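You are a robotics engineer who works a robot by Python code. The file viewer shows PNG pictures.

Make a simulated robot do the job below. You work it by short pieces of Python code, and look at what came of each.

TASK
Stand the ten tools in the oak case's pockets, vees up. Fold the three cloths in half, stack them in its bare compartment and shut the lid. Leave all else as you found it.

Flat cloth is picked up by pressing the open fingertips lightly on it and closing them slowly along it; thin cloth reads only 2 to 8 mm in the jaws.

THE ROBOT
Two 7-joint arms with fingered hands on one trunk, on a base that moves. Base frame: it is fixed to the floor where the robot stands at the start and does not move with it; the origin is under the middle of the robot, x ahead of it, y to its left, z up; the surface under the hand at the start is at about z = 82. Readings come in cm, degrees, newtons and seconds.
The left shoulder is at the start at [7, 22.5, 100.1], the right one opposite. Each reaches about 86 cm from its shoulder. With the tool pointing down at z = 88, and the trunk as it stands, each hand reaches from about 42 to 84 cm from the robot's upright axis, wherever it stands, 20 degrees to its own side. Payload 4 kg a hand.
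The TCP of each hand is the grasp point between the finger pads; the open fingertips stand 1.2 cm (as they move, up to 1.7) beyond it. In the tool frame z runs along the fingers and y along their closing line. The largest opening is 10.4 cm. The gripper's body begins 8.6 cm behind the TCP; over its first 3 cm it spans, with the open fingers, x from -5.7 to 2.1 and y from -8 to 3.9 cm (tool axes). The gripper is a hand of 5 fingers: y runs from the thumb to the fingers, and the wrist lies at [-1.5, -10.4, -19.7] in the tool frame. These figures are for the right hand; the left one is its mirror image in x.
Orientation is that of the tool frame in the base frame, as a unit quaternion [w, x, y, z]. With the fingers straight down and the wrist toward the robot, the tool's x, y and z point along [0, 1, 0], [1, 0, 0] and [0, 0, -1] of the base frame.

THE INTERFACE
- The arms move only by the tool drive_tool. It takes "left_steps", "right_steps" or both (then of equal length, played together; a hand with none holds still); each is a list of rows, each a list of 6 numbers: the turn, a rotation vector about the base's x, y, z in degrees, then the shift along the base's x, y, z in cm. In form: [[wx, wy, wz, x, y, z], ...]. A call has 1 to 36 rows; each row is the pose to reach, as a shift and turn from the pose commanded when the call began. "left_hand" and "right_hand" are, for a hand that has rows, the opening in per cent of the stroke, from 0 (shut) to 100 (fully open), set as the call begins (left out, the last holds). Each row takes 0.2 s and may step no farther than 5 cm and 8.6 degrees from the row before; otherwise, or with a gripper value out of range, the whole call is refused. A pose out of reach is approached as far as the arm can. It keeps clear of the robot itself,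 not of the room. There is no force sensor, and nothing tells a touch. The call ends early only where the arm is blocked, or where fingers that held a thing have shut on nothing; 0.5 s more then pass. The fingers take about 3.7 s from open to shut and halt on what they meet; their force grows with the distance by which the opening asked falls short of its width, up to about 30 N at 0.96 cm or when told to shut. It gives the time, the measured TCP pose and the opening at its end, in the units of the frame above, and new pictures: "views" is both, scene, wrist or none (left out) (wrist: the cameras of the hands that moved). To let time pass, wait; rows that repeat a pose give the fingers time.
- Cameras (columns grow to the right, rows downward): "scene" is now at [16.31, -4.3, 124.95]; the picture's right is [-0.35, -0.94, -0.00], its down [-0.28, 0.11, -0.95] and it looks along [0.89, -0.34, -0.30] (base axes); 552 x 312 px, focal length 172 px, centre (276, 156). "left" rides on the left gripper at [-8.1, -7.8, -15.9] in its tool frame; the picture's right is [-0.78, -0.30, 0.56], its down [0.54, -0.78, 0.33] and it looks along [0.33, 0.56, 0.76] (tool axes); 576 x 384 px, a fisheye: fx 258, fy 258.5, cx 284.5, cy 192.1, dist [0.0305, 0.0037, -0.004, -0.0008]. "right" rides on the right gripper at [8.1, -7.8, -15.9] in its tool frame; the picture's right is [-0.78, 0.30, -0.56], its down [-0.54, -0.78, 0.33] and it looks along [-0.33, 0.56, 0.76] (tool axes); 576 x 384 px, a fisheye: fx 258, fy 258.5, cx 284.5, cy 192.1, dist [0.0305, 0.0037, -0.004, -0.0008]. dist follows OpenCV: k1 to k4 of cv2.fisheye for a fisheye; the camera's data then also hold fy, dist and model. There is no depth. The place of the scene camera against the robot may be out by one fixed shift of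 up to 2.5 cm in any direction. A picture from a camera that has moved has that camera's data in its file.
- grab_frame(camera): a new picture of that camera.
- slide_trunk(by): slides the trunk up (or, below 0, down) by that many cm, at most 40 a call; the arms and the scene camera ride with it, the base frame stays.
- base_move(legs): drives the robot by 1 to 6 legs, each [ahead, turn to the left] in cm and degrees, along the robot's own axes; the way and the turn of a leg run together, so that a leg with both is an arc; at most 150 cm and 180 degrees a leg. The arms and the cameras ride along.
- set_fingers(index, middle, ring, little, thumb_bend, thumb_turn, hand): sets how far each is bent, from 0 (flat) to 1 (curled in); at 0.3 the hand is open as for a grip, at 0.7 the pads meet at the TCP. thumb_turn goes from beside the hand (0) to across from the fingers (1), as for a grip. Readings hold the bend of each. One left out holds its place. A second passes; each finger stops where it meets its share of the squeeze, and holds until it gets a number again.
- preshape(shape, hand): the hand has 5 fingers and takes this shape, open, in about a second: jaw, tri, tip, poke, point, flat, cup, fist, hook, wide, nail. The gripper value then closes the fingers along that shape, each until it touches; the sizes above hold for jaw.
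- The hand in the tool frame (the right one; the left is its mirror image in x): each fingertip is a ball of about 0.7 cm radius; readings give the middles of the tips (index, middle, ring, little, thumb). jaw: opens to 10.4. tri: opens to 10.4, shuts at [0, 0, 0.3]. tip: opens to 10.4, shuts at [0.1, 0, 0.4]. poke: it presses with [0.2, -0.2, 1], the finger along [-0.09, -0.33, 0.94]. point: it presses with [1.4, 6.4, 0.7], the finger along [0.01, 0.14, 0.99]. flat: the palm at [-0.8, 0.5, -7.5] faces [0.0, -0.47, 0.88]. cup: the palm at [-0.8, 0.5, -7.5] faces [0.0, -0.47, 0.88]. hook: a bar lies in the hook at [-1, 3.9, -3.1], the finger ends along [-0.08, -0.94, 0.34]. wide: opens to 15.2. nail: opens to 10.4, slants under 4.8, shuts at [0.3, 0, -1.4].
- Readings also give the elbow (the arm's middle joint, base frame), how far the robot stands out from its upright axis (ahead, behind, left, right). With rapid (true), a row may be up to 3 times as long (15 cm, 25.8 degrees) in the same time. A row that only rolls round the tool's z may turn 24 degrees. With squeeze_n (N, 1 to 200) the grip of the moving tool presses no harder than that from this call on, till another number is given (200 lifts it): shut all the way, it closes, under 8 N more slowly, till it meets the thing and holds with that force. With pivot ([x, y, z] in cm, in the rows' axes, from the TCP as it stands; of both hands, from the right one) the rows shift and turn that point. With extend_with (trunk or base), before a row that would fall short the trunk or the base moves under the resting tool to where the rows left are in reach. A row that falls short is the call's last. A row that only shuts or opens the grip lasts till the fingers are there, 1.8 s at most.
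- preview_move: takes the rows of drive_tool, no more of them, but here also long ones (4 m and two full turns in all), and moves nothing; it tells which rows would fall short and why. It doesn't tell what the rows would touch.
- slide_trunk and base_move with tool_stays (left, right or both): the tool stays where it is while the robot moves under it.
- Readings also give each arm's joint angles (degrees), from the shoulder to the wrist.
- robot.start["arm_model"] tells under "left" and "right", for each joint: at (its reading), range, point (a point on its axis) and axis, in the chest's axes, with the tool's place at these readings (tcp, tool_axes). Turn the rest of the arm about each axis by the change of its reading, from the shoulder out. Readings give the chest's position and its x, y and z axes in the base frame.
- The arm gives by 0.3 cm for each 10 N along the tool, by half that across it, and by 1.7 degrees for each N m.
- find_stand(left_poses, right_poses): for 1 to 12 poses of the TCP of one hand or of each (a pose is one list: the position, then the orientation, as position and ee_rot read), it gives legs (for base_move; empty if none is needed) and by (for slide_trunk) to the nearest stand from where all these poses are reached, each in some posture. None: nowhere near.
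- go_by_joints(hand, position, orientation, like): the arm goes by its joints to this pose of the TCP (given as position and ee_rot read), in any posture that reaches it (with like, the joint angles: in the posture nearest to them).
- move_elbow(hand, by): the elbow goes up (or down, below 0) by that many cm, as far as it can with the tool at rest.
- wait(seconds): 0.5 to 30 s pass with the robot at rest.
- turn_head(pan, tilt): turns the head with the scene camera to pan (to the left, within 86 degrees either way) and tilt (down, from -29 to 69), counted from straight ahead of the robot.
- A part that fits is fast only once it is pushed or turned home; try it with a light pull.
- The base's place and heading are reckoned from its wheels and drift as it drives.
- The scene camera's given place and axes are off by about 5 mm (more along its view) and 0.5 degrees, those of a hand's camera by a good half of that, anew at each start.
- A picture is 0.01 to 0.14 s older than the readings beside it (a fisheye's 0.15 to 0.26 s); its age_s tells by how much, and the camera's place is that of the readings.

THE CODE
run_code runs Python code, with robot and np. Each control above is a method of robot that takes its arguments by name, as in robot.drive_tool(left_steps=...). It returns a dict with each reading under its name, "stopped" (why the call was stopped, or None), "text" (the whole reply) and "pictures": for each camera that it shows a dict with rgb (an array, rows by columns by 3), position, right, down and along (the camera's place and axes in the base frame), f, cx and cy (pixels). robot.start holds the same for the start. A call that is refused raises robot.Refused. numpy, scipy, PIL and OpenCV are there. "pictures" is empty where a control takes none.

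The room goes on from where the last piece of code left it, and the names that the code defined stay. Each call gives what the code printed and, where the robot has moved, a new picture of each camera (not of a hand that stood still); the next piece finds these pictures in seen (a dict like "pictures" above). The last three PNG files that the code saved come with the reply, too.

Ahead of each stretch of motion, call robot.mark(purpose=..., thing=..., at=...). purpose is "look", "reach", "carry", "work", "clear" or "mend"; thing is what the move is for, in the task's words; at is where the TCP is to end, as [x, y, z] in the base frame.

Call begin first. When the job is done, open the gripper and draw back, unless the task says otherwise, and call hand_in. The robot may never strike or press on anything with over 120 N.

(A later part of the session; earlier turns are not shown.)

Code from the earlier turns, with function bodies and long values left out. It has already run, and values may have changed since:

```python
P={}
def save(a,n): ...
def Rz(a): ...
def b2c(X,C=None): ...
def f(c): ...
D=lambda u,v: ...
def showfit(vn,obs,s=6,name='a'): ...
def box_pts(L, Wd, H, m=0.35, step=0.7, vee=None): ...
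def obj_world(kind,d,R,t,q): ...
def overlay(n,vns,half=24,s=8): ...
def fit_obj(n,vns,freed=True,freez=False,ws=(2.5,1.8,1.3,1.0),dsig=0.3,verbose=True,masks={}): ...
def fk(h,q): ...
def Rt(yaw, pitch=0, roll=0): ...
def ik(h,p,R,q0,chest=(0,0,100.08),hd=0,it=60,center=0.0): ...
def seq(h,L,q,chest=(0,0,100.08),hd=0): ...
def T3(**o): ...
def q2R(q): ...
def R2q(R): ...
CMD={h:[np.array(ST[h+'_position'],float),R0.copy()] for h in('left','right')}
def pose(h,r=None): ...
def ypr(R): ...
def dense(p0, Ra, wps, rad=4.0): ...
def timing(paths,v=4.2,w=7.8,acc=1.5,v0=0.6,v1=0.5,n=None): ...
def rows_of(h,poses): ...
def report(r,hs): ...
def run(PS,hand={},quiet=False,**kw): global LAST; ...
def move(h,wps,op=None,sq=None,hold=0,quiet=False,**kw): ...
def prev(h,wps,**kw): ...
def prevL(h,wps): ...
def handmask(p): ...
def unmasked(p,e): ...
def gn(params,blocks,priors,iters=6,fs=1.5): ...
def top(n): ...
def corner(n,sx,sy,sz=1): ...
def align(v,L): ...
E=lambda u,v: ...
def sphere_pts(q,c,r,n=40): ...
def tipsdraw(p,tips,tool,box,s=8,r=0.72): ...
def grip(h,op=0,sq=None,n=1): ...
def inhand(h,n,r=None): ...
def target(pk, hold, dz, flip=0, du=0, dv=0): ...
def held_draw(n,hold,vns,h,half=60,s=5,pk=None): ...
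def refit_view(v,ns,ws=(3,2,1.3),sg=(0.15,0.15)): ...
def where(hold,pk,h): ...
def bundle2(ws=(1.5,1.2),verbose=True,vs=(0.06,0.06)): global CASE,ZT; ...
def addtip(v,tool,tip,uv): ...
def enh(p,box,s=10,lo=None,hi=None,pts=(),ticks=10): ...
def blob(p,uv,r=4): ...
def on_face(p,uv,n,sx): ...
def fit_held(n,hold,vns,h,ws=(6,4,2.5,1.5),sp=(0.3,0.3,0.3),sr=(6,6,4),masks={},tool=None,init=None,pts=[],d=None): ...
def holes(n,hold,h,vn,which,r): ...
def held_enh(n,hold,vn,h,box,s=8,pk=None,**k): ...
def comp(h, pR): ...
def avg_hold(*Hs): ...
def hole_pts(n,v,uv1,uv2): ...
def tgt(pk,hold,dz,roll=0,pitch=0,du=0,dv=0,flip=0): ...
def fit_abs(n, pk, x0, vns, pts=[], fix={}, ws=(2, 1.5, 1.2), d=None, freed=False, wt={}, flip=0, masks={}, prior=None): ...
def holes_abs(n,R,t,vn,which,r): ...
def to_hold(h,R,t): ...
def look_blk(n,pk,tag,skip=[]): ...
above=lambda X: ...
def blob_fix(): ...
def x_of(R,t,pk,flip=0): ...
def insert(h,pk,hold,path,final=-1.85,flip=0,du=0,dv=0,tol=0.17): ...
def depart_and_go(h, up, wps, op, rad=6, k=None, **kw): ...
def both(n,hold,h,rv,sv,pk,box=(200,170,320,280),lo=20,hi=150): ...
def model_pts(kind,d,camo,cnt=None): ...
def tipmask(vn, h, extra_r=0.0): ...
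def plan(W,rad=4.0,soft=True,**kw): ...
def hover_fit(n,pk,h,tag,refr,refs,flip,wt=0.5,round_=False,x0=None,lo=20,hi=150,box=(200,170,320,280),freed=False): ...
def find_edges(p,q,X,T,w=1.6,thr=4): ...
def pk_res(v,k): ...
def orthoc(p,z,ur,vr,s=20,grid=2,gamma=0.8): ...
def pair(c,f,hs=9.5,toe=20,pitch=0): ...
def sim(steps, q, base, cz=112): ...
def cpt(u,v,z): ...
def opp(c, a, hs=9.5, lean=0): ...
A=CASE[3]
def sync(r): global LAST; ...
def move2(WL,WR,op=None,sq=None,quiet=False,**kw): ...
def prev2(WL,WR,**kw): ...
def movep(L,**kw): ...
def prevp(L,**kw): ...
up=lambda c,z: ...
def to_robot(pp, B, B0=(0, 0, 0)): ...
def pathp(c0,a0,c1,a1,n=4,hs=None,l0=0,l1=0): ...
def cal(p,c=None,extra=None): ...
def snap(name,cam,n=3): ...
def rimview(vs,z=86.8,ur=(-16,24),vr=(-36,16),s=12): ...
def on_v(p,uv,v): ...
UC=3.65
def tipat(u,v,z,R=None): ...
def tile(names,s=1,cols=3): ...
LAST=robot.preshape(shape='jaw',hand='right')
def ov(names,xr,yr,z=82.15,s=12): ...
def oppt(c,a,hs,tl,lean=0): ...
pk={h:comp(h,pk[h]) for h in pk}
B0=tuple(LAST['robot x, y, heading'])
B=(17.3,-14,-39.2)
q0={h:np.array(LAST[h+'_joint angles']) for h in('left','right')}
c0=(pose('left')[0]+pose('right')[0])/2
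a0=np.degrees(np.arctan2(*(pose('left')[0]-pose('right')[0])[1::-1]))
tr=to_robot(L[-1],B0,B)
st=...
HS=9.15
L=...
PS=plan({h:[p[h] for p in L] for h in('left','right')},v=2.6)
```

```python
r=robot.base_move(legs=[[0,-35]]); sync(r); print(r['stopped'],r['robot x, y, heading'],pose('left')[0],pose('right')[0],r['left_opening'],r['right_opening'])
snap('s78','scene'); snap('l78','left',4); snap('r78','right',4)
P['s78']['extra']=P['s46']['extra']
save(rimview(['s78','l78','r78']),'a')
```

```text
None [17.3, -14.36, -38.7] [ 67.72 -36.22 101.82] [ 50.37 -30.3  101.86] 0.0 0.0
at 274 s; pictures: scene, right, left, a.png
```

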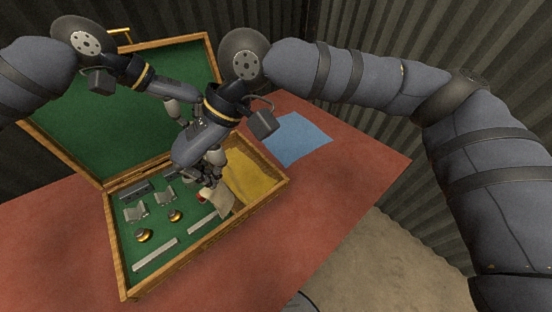

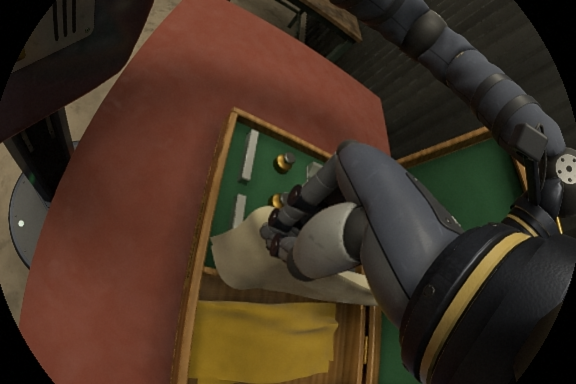

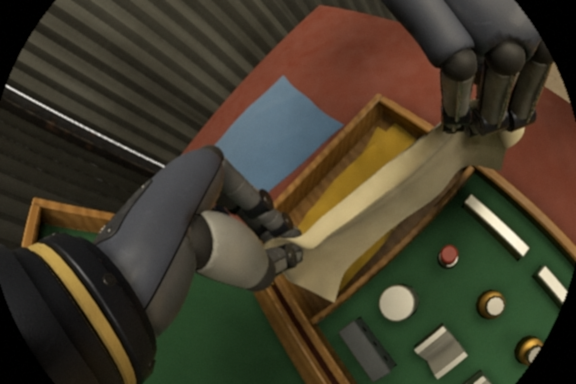

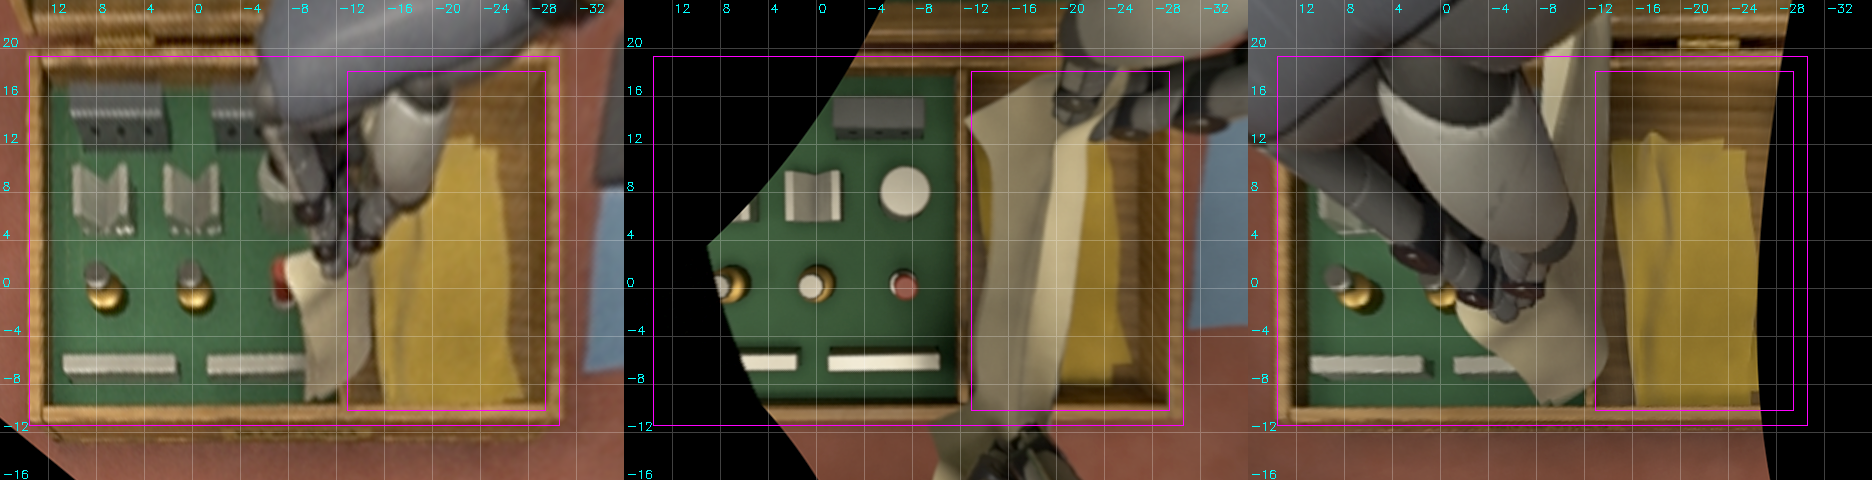

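```python
L=[opp(cpt(3.0,-24,101.5),A-3,HS),opp(cpt(4.4,-27.3,99.5),A,HS),opp(cpt(4.45,-27.4,96),A,HS)]
prevp(L)
movep(L,v=2.6)
snap('s79','scene'); snap('l79','left',4); snap('r79','right',4)
P['s79']['extra']=P['s46']['extra']
save(rimview(['s79','l79','r79'],ur=(-14,22),vr=(-36,-8),s=18),'a')
```

```text
10 every row is in reach
left 
left t 280.9 pos [ 71.17 -48.81  96.02] err [-0.02 -0.04  0.02] ypr [-94.6   0.1   0. ] open 0.0 q [ 89.  30. -82.  78.  93. -60. -10.] elb [69.4, -7.9, 112.0]
right t 280.9 pos [ 52.93 -47.33  95.98] err [-0.02 -0.05 -0.02] ypr [85.3 -0.1 -0. ] open 0.0 q [ 85.  27. -76.  84. 118. -86. -66.] elb [23.9, -65.2, 110.1]
at 282 s; pictures: scene, right, left, a.png
```

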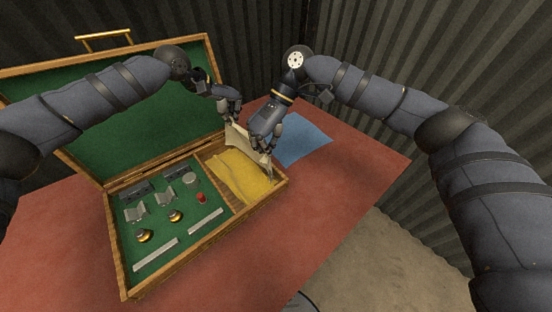

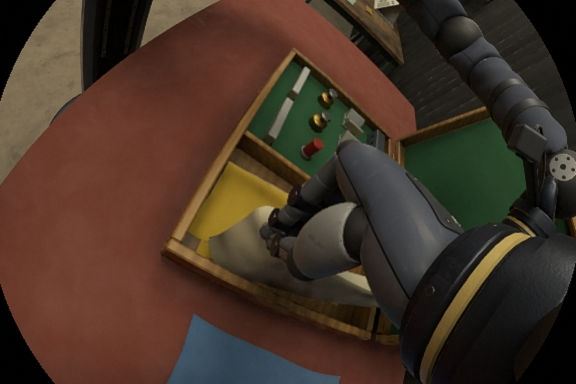

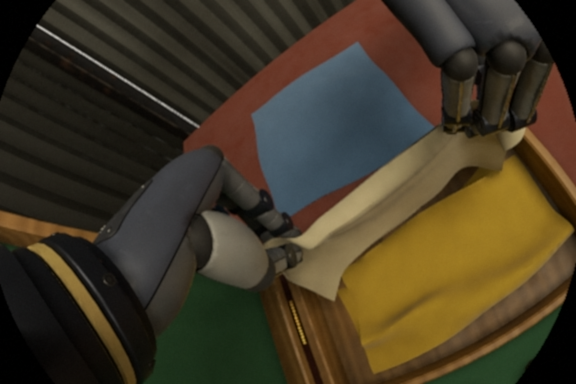

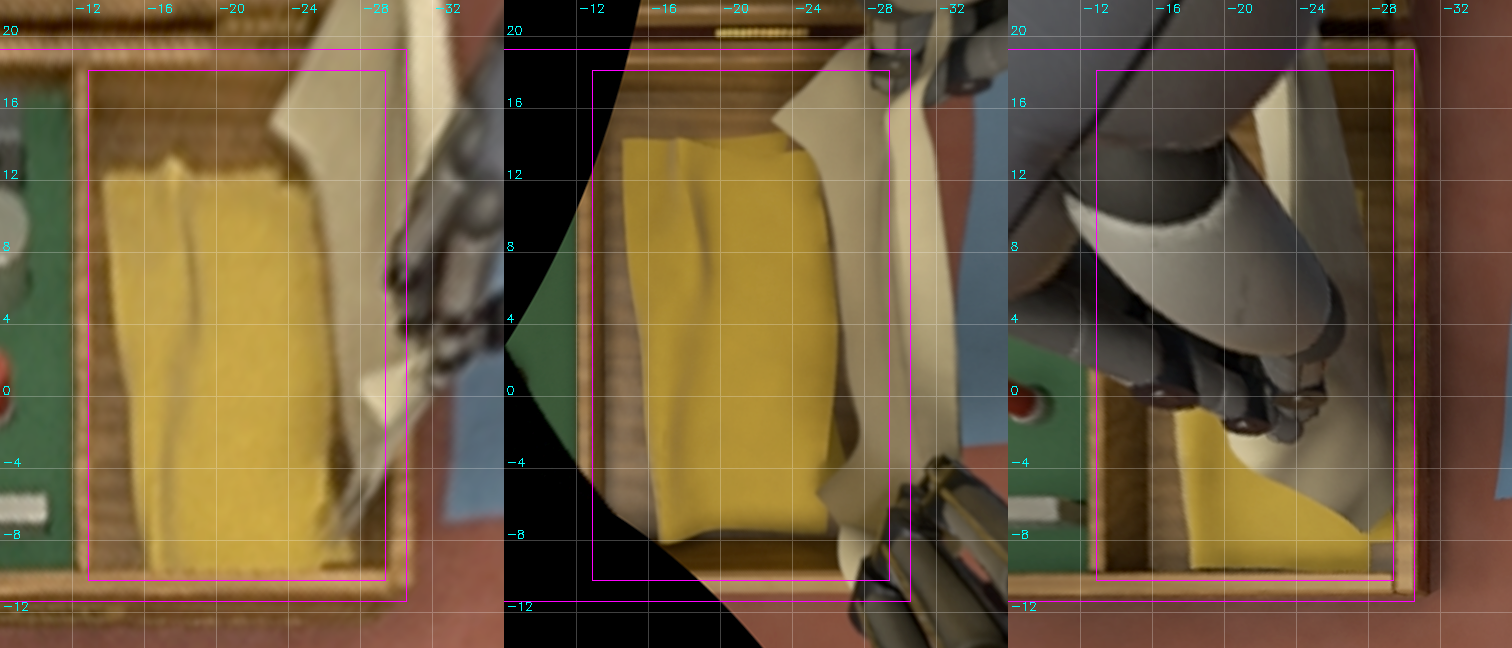

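```python
W=[(4.45,-27.9,94.6,0),(4.45,-29.7,94.0,0),(4.45,-29.6,93.2,0),(4.45,-26,92.5,0),(4.4,-22.5,90.9,2),(4.35,-19.5,88.8,5),(4.3,-17.5,86.2,9)]
L=[opp(cpt(u,v,z),A,HS,l) for u,v,z,l in W]
prevp(L)
PS=plan({h:[p[h] for p in L] for h in('left','right')},v=1.3,rad=0.8)
print([np.round([b2c(p[0])[1],p[0][2]],1).tolist() for p in PS['left']])
```

```text
9 every row is in reach
left 
[[-27.8, 95.0], [-28.8, 94.3], [-29.6, 93.6], [-28.7, 93.0], [-27.4, 92.8], [-26.2, 92.5], [-25.1, 92.1], [-23.9, 91.6], [-22.8, 91.0], [-21.8, 90.4], [-20.7, 89.7], [-19.7, 88.9], [-18.9, 88.0], [-18.1, 87.0], [-17.7, 86.4], [-17.5, 86.2], [-17.5, 86.2]]
at 283 s; pictures: scene
```

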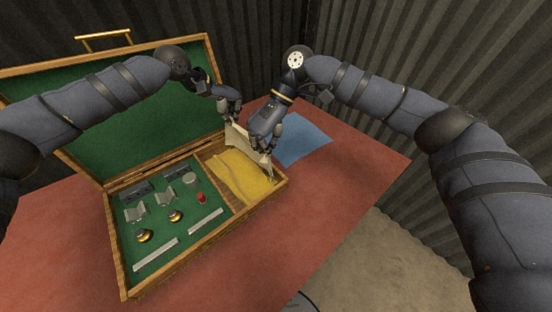

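```python
for h in PS: PS[h]=PS[h][:3]+[L[2][h]]+PS[h][3:]
run({h:PS[h][:10] for h in PS})
snap('s80','scene'); snap('l80','left',4); snap('r80','right',4)
P['s80']['extra']=P['s46']['extra']
save(rimview(['s80','l80','r80'],z=83.8,ur=(-14,22),vr=(-36,-8),s=18),'a')
```

```text
left t 285.4 pos [ 71.51 -44.13  91.06] err [-0.01  0.07  0.03] ypr [-94.5   2.   -0. ] open 0.0 q [ 82.  40. -82.  88.  90. -55. -10.] elb [69.9, -2.4, 108.8]
right t 285.4 pos [ 53.26 -42.62  91.04] err [-0.02  0.08  0.01] ypr [85.3 -1.8  0. ] open 0.0 q [ 82.  24. -80.  90. 113. -78. -61.] elb [25.3, -64.2, 107.9]
at 286 s; pictures: scene, right, left, a.png
```

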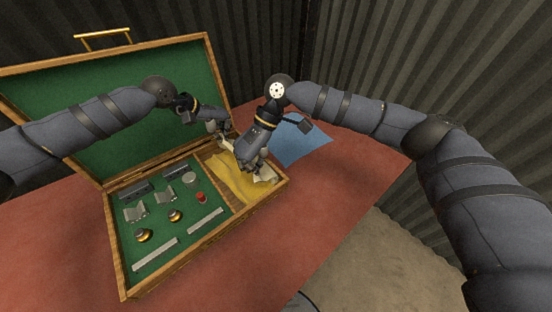

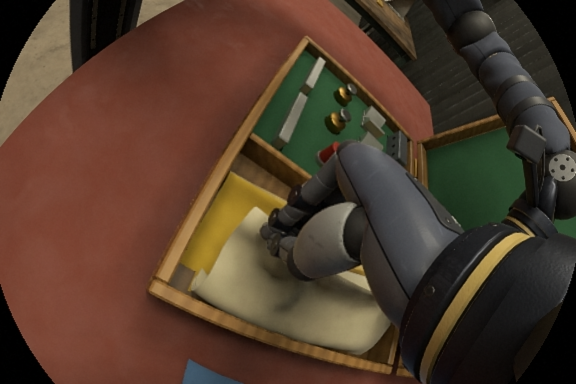

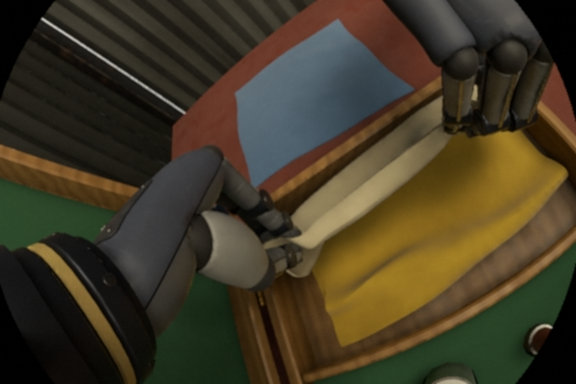

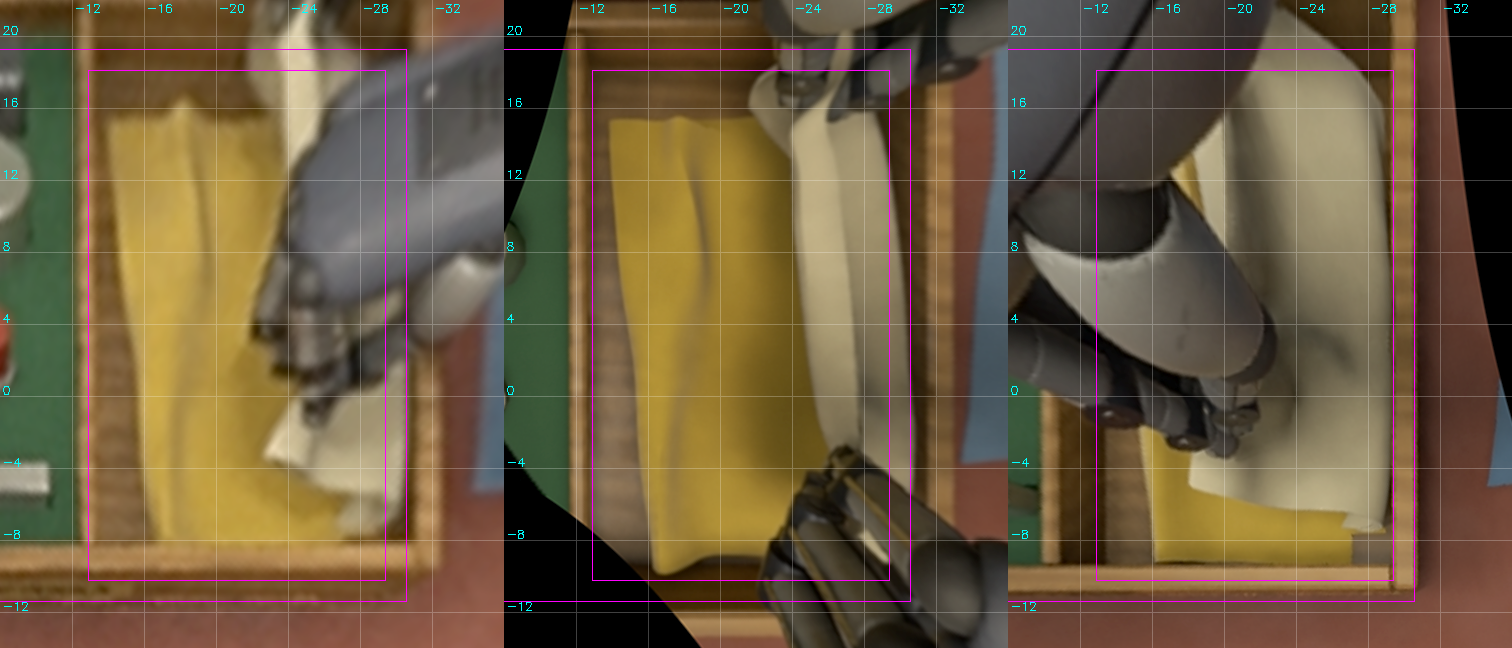

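```python
save(enh(P['r80'],(170,180,420,370),5),'a')
save(enh(P['l80'],(240,70,520,300),4),'b')
save(enh(P['s80'],(195,120,300,210),10),'c')
```

```text
at 286 s; pictures: a.png, b.png, c.png
```

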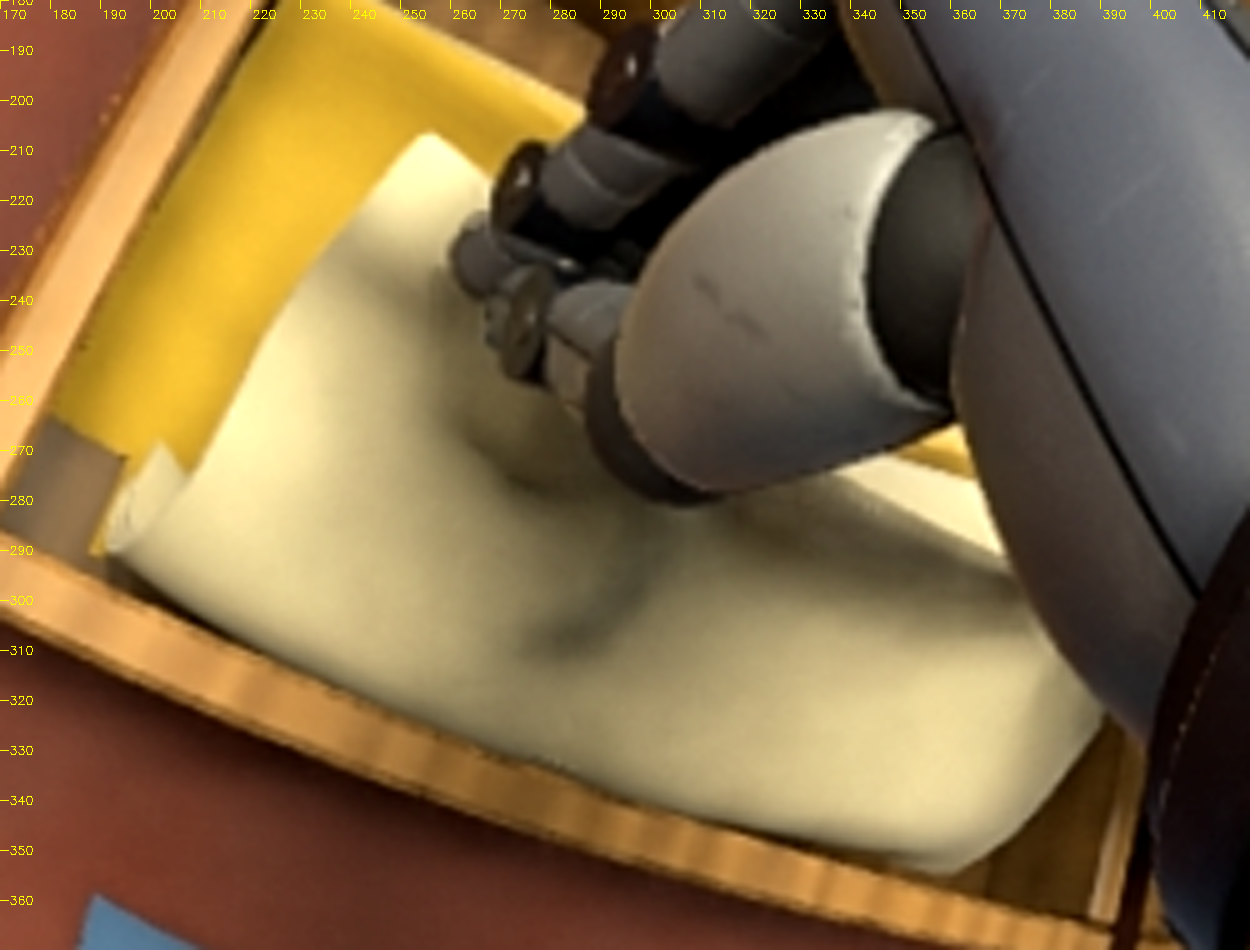

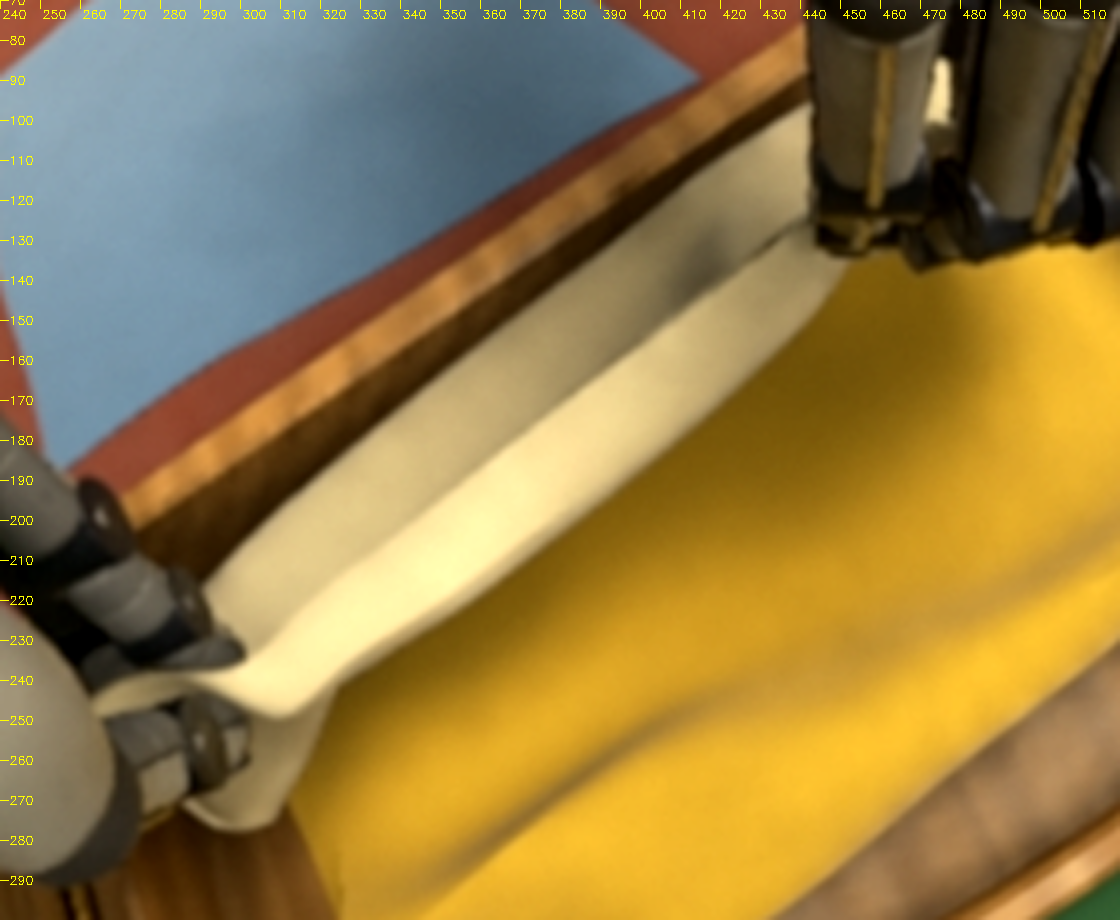

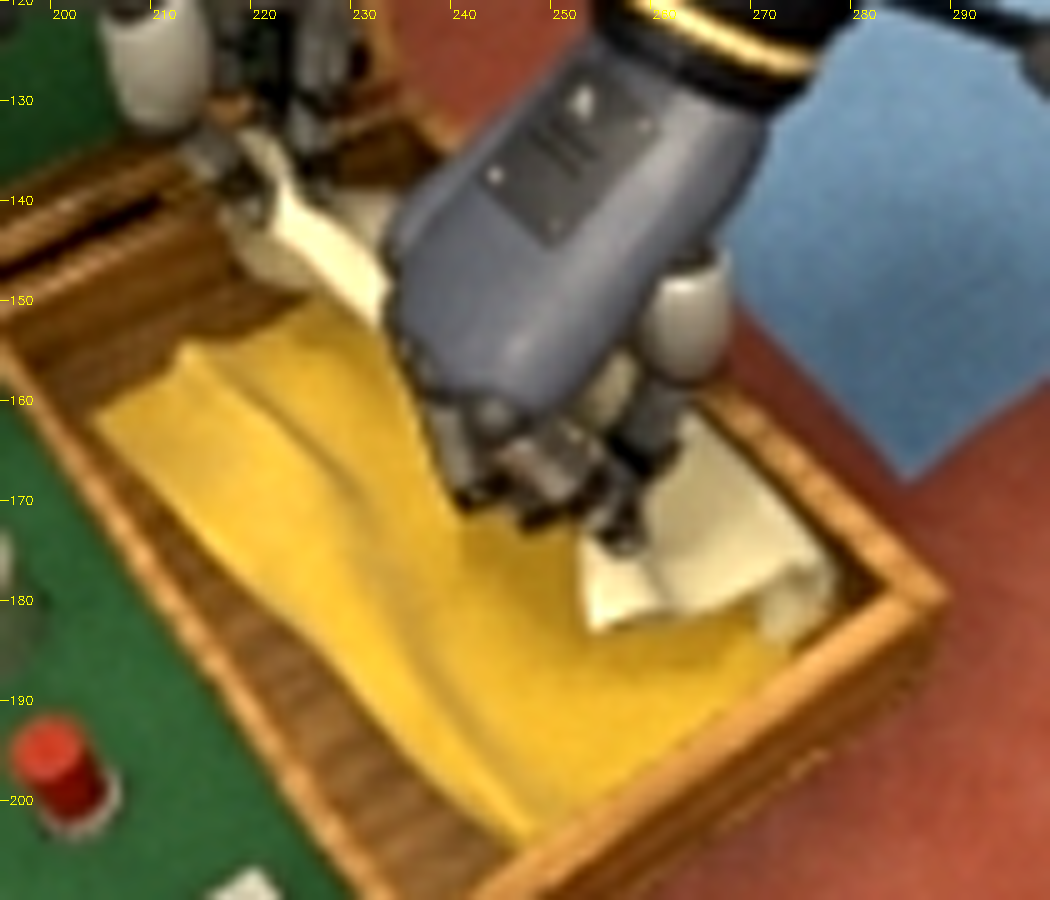

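```python
robot.mark(purpose='mend',thing='cream cloth',at=cpt(4.3+HS,-17,86.3).round(1).tolist())
W=[(4.4,-24,95.5,0),(4.4,-27.5,99.8,0),(4.4,-32.8,99.6,0),(4.4,-33.2,96.6,0),(4.4,-28,94.0,0),(4.4,-22.5,90.9,2)]
L=[opp(cpt(u,v,z),A,HS,l) for u,v,z,l in W]
prevp(L)
PS=plan({h:[p[h] for p in L] for h in('left','right')},v=1.9,rad=1.5)
print([np.round([b2c(p[0])[1],p[0][2]],1).tolist() for p in PS['left']])
run(PS)
snap('s81','scene'); snap('l81','left',4); snap('r81','right',4)
P['s81']['extra']=P['s46']['extra']
save(rimview(['s81','l81','r81'],z=86.8,ur=(-14,22),vr=(-36,-8),s=18),'a')
```

```text
12 every row is in reach
left 
[[-23.1, 92.2], [-23.6, 94.0], [-24.3, 95.7], [-25.3, 97.1], [-26.5, 98.5], [-27.9, 99.6], [-29.7, 99.7], [-31.5, 99.6], [-32.9, 98.6], [-32.8, 96.9], [-31.5, 95.7], [-29.9, 94.9], [-28.3, 94.1], [-26.6, 93.2], [-25.1, 92.4], [-23.5, 91.5], [-22.8, 91.1], [-22.6, 90.9], [-22.5, 90.9]]
left t 290.2 pos [ 71.52 -43.92  90.91] err [-0.02 -0.04  0.01] ypr [-94.6   2.1   0.2] open 0.0 q [ 82.  40. -82.  88.  90. -55. -10.] elb [69.9, -2.2, 108.8]
right t 290.2 pos [ 53.32 -42.39  90.86] err [ 0.02 -0.   -0.04] ypr [85.3 -1.8 -0.1] open 0.0 q [ 82.  24. -81.  90. 113. -78. -61.] elb [25.4, -64.2, 108.1]
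at 291 s; pictures: scene, a.png
```

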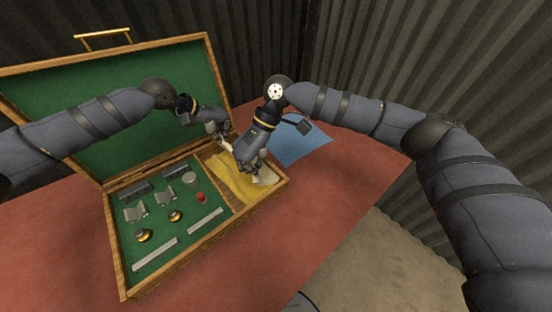

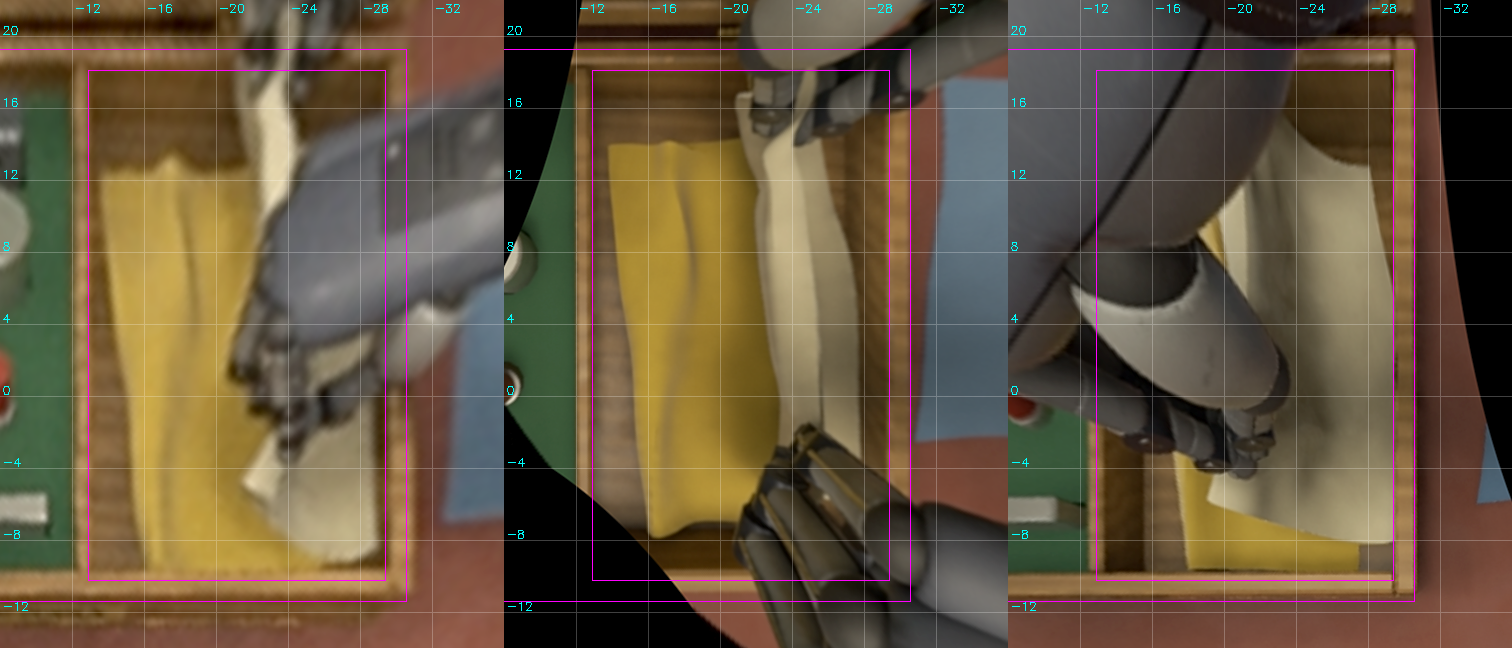

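```python
robot.mark(purpose='carry',thing='cream cloth',at=cpt(4.3+HS,-17,86.3).round(1).tolist())
W=[(4.35,-19.4,88.6,5),(4.25,-17.0,86.3,10)]
L=[opp(cpt(u,v,z),A,HS,l) for u,v,z,l in W]
movep(L,v=1.5,rad=1.5)
snap('s82','scene'); snap('l82','left',4); snap('r82','right',4)
P['s82']['extra']=P['s46']['extra']
save(rimview(['s82','l82','r82'],z=84,ur=(-14,22),vr=(-36,-8),s=18),'a')
save(np.hstack([enh(P['r82'],(150,170,420,384),3),enh(P['l82'],(240,80,520,294),3)]),'b')
```

```text
left t 292.8 pos [ 71.79 -38.45  86.32] err [-0.05 -0.06  0.02] ypr [-94.7   9.6   0.1] open 0.0 q [ 74.  53. -81.  98.  92. -41. -17.] elb [68.9, 5.5, 106.09]
right t 292.8 pos [ 53.62 -36.95  86.27] err [ 0.02 -0.06 -0.03] ypr [85.3 -9.8 -0.1] open 0.0 q [ 82.  16. -88.  94. 103. -72. -50.] elb [28.9, -61.6, 107.4]
at 293 s; pictures: scene, right, left, a.png, b.png
```

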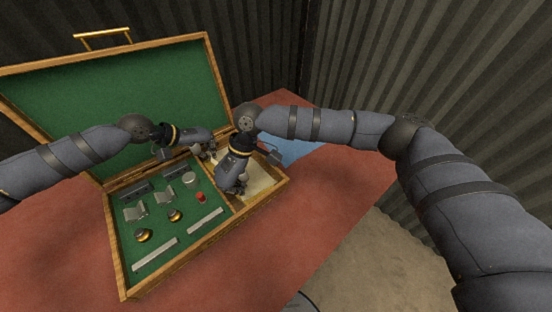

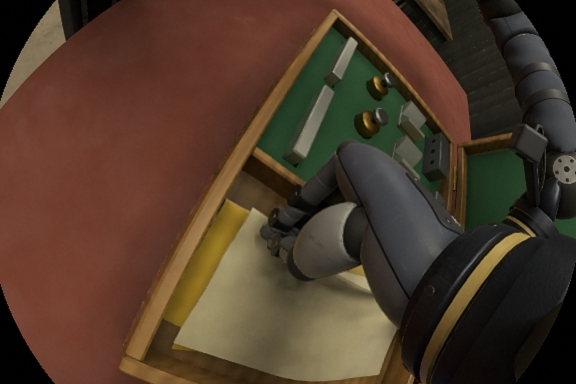

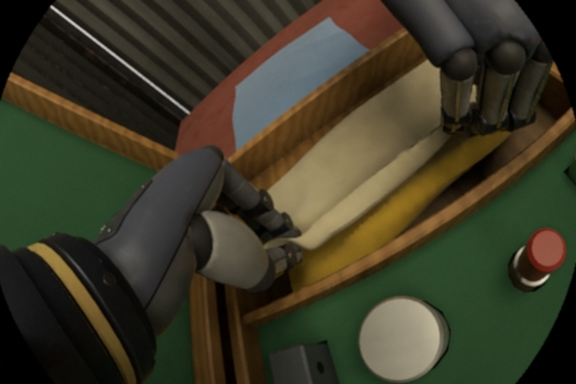

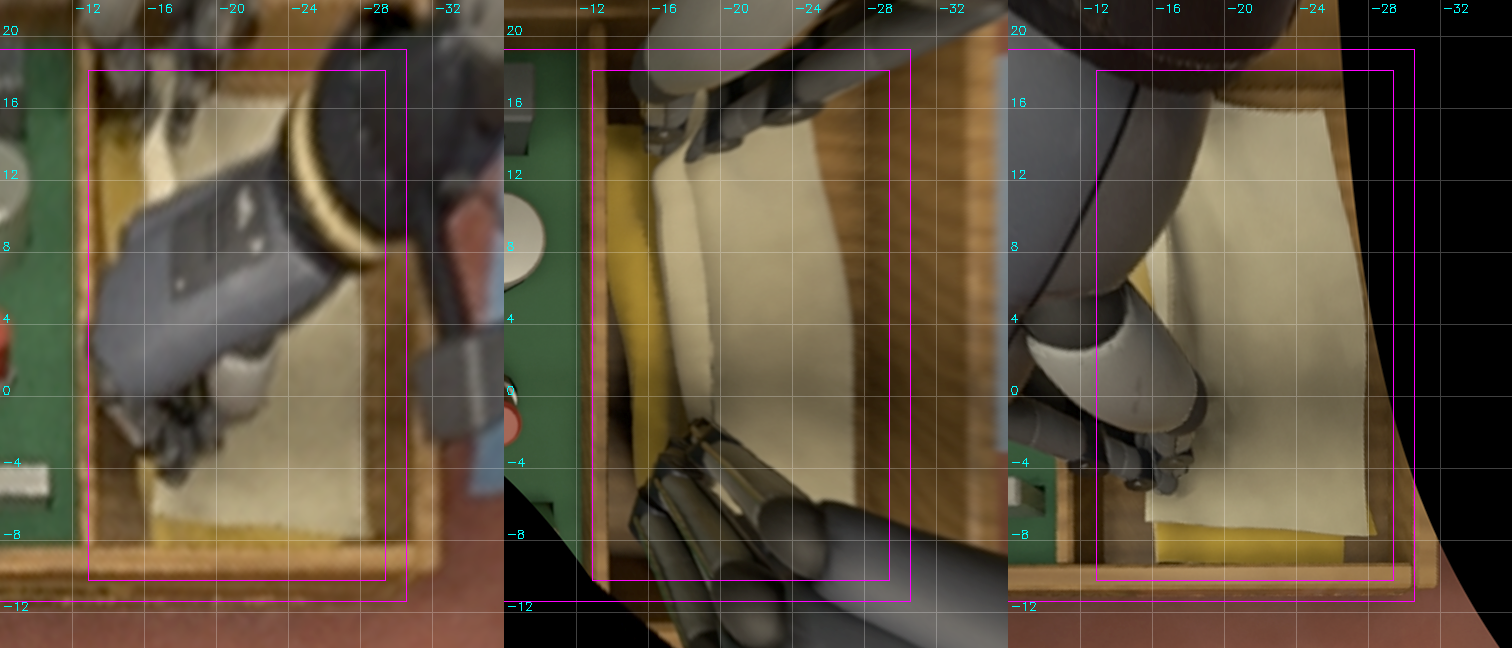

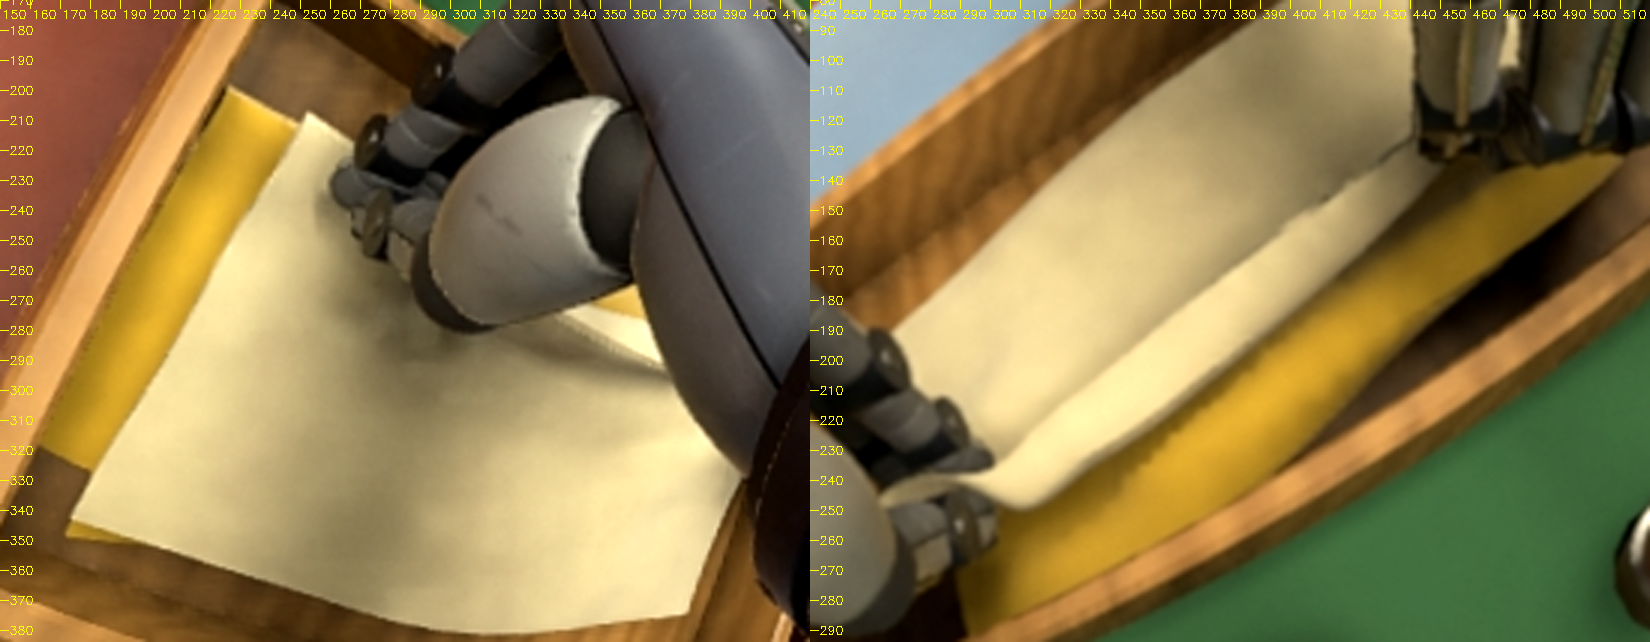

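```python
save(np.hstack([enh(P['l81'],(240,150,400,310),5),enh(P['l80'],(240,150,400,310),5)]),'a')
save(np.hstack([enh(P['s81'],(195,115,295,205),8),enh(P['s82'],(195,115,295,205),8)]),'b')
save(enh(P['r81'],(170,180,420,370),5),'c')
```

```text
at 293 s; pictures: a.png, b.png, c.png
```

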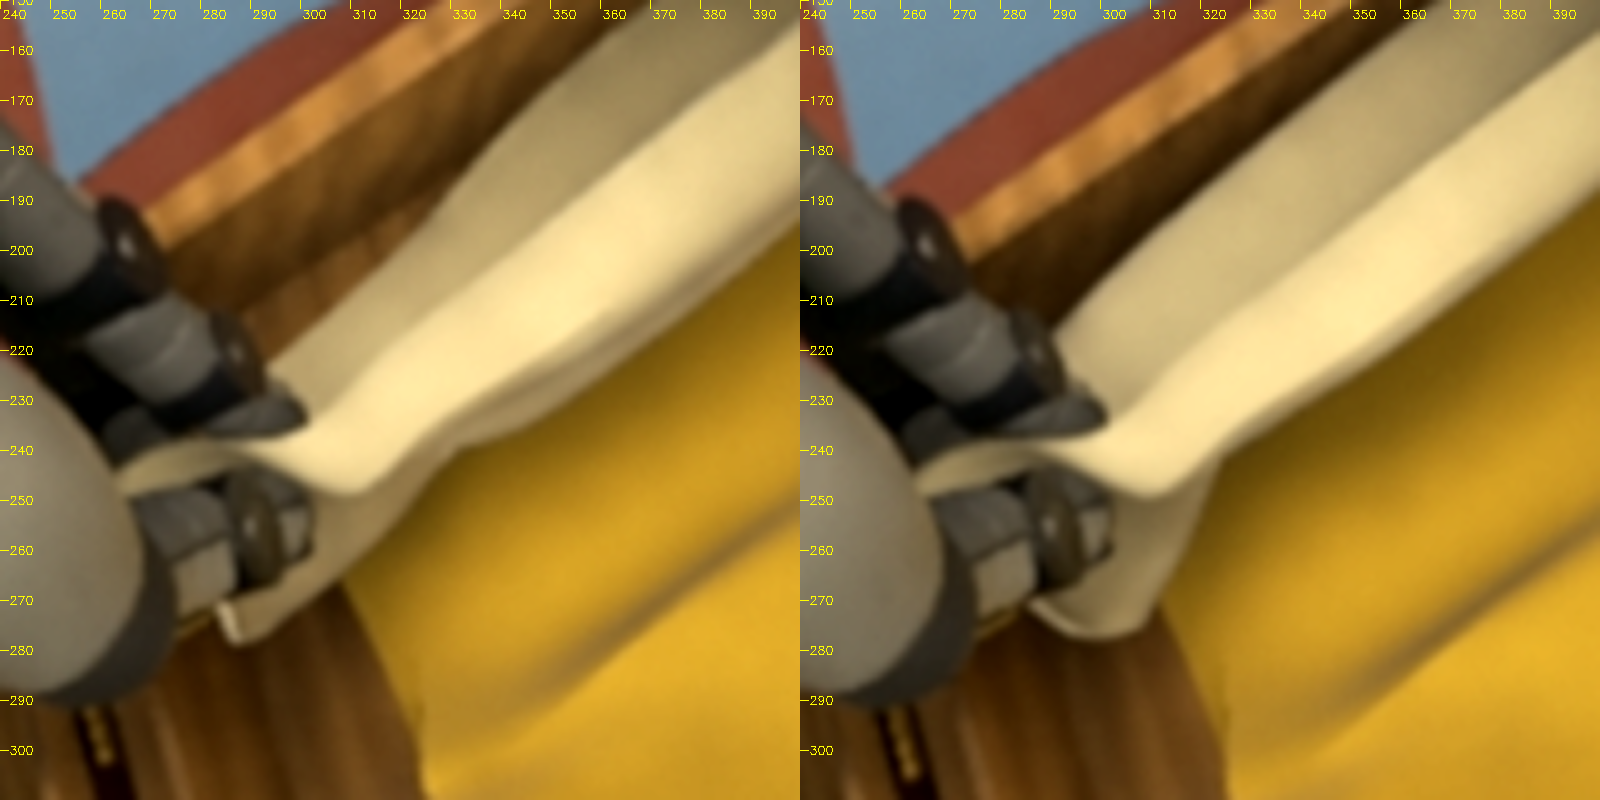

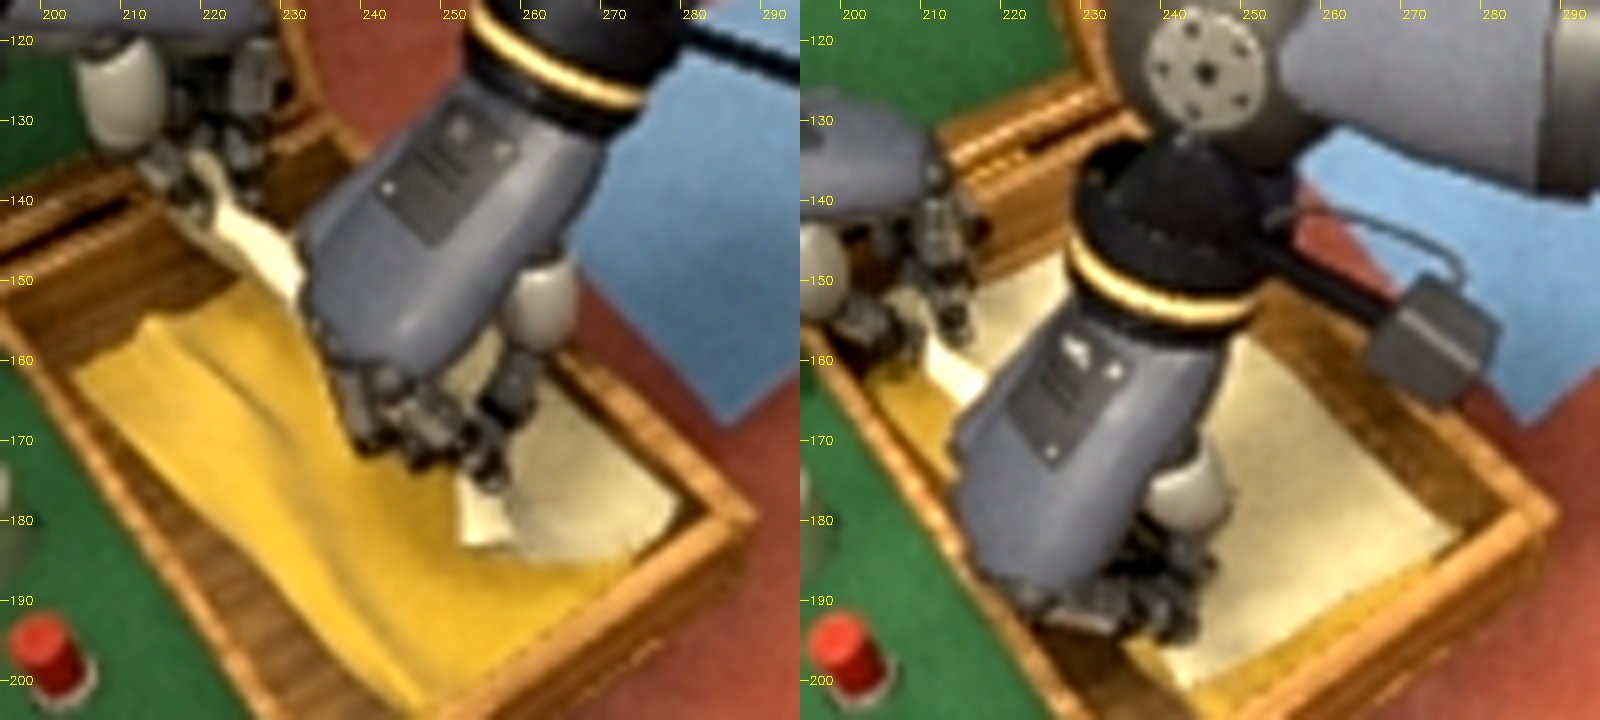

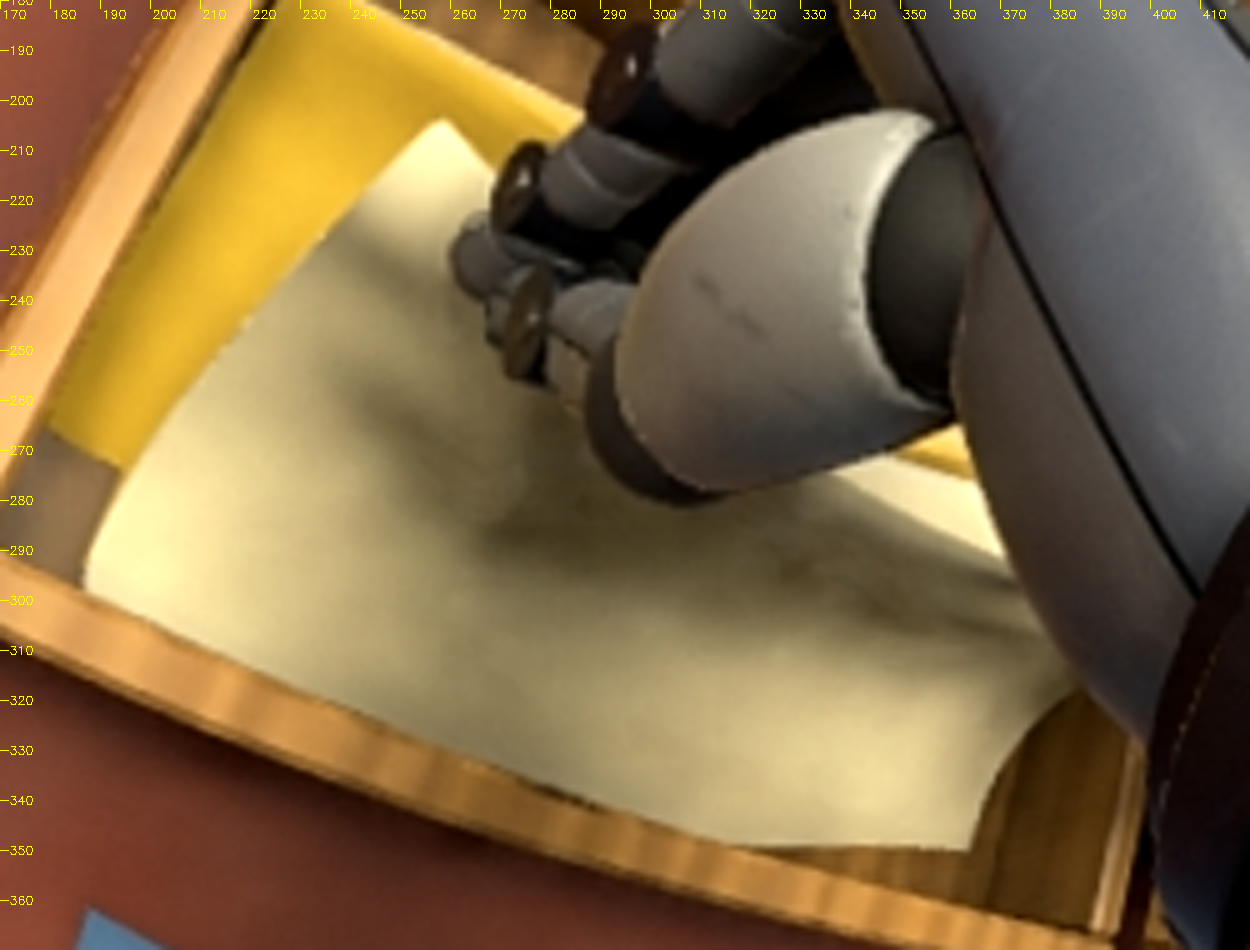

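```python
robot.mark(purpose='clear',thing='cream cloth',at=cpt(11,-17,98).round(1).tolist())
W=[(4.25,-17.0,86.3,10),(4.25,-16.9,86.35,11),(4.25,-16.7,86.5,13),(4.25,-16.4,86.9,15),(4.25,-16.0,87.4,16),(4.25,-15.3,88.1,16),(4.2,-14.4,88.9,15),(4.1,-13.6,90,13),(3.9,-13.2,91.6,9),(3.4,-13.6,94,5),(2.6,-15,96.5,1),(2.0,-16.6,97.8,0),(1.8,-17,98,0)]
L=[opp(cpt(u,v,z),A,HS,l) for u,v,z,l in W]
run({h:[p[h] for p in L] for h in('left','right')},{'left':22,'right':22})
snap('s83','scene'); snap('l83','left',4); snap('r83','right',4)
P['s83']['extra']=P['s46']['extra']
save(rimview(['s83','l83','r83'],z=84,ur=(-14,22),vr=(-36,-8),s=18),'a')
```

```text
left t 296.6 pos [ 69.41 -38.19  97.96] err [ 0.01 -0.   -0.04] ypr [-94.4  -0.1   0.1] open 2.19 q [ 89.  49. -79. 100.  94. -64.  -4.] elb [69.9, 2.6, 112.1]
right t 296.6 pos [ 51.14 -36.66  98.06] err [-0.02  0.03  0.06] ypr [85.3  0.1  0. ] open 2.31 q [ 86.  22. -75.  98. 116. -78. -48.] elb [26.4, -63.7, 110.5]
at 297 s; pictures: scene, right, left, a.png
```

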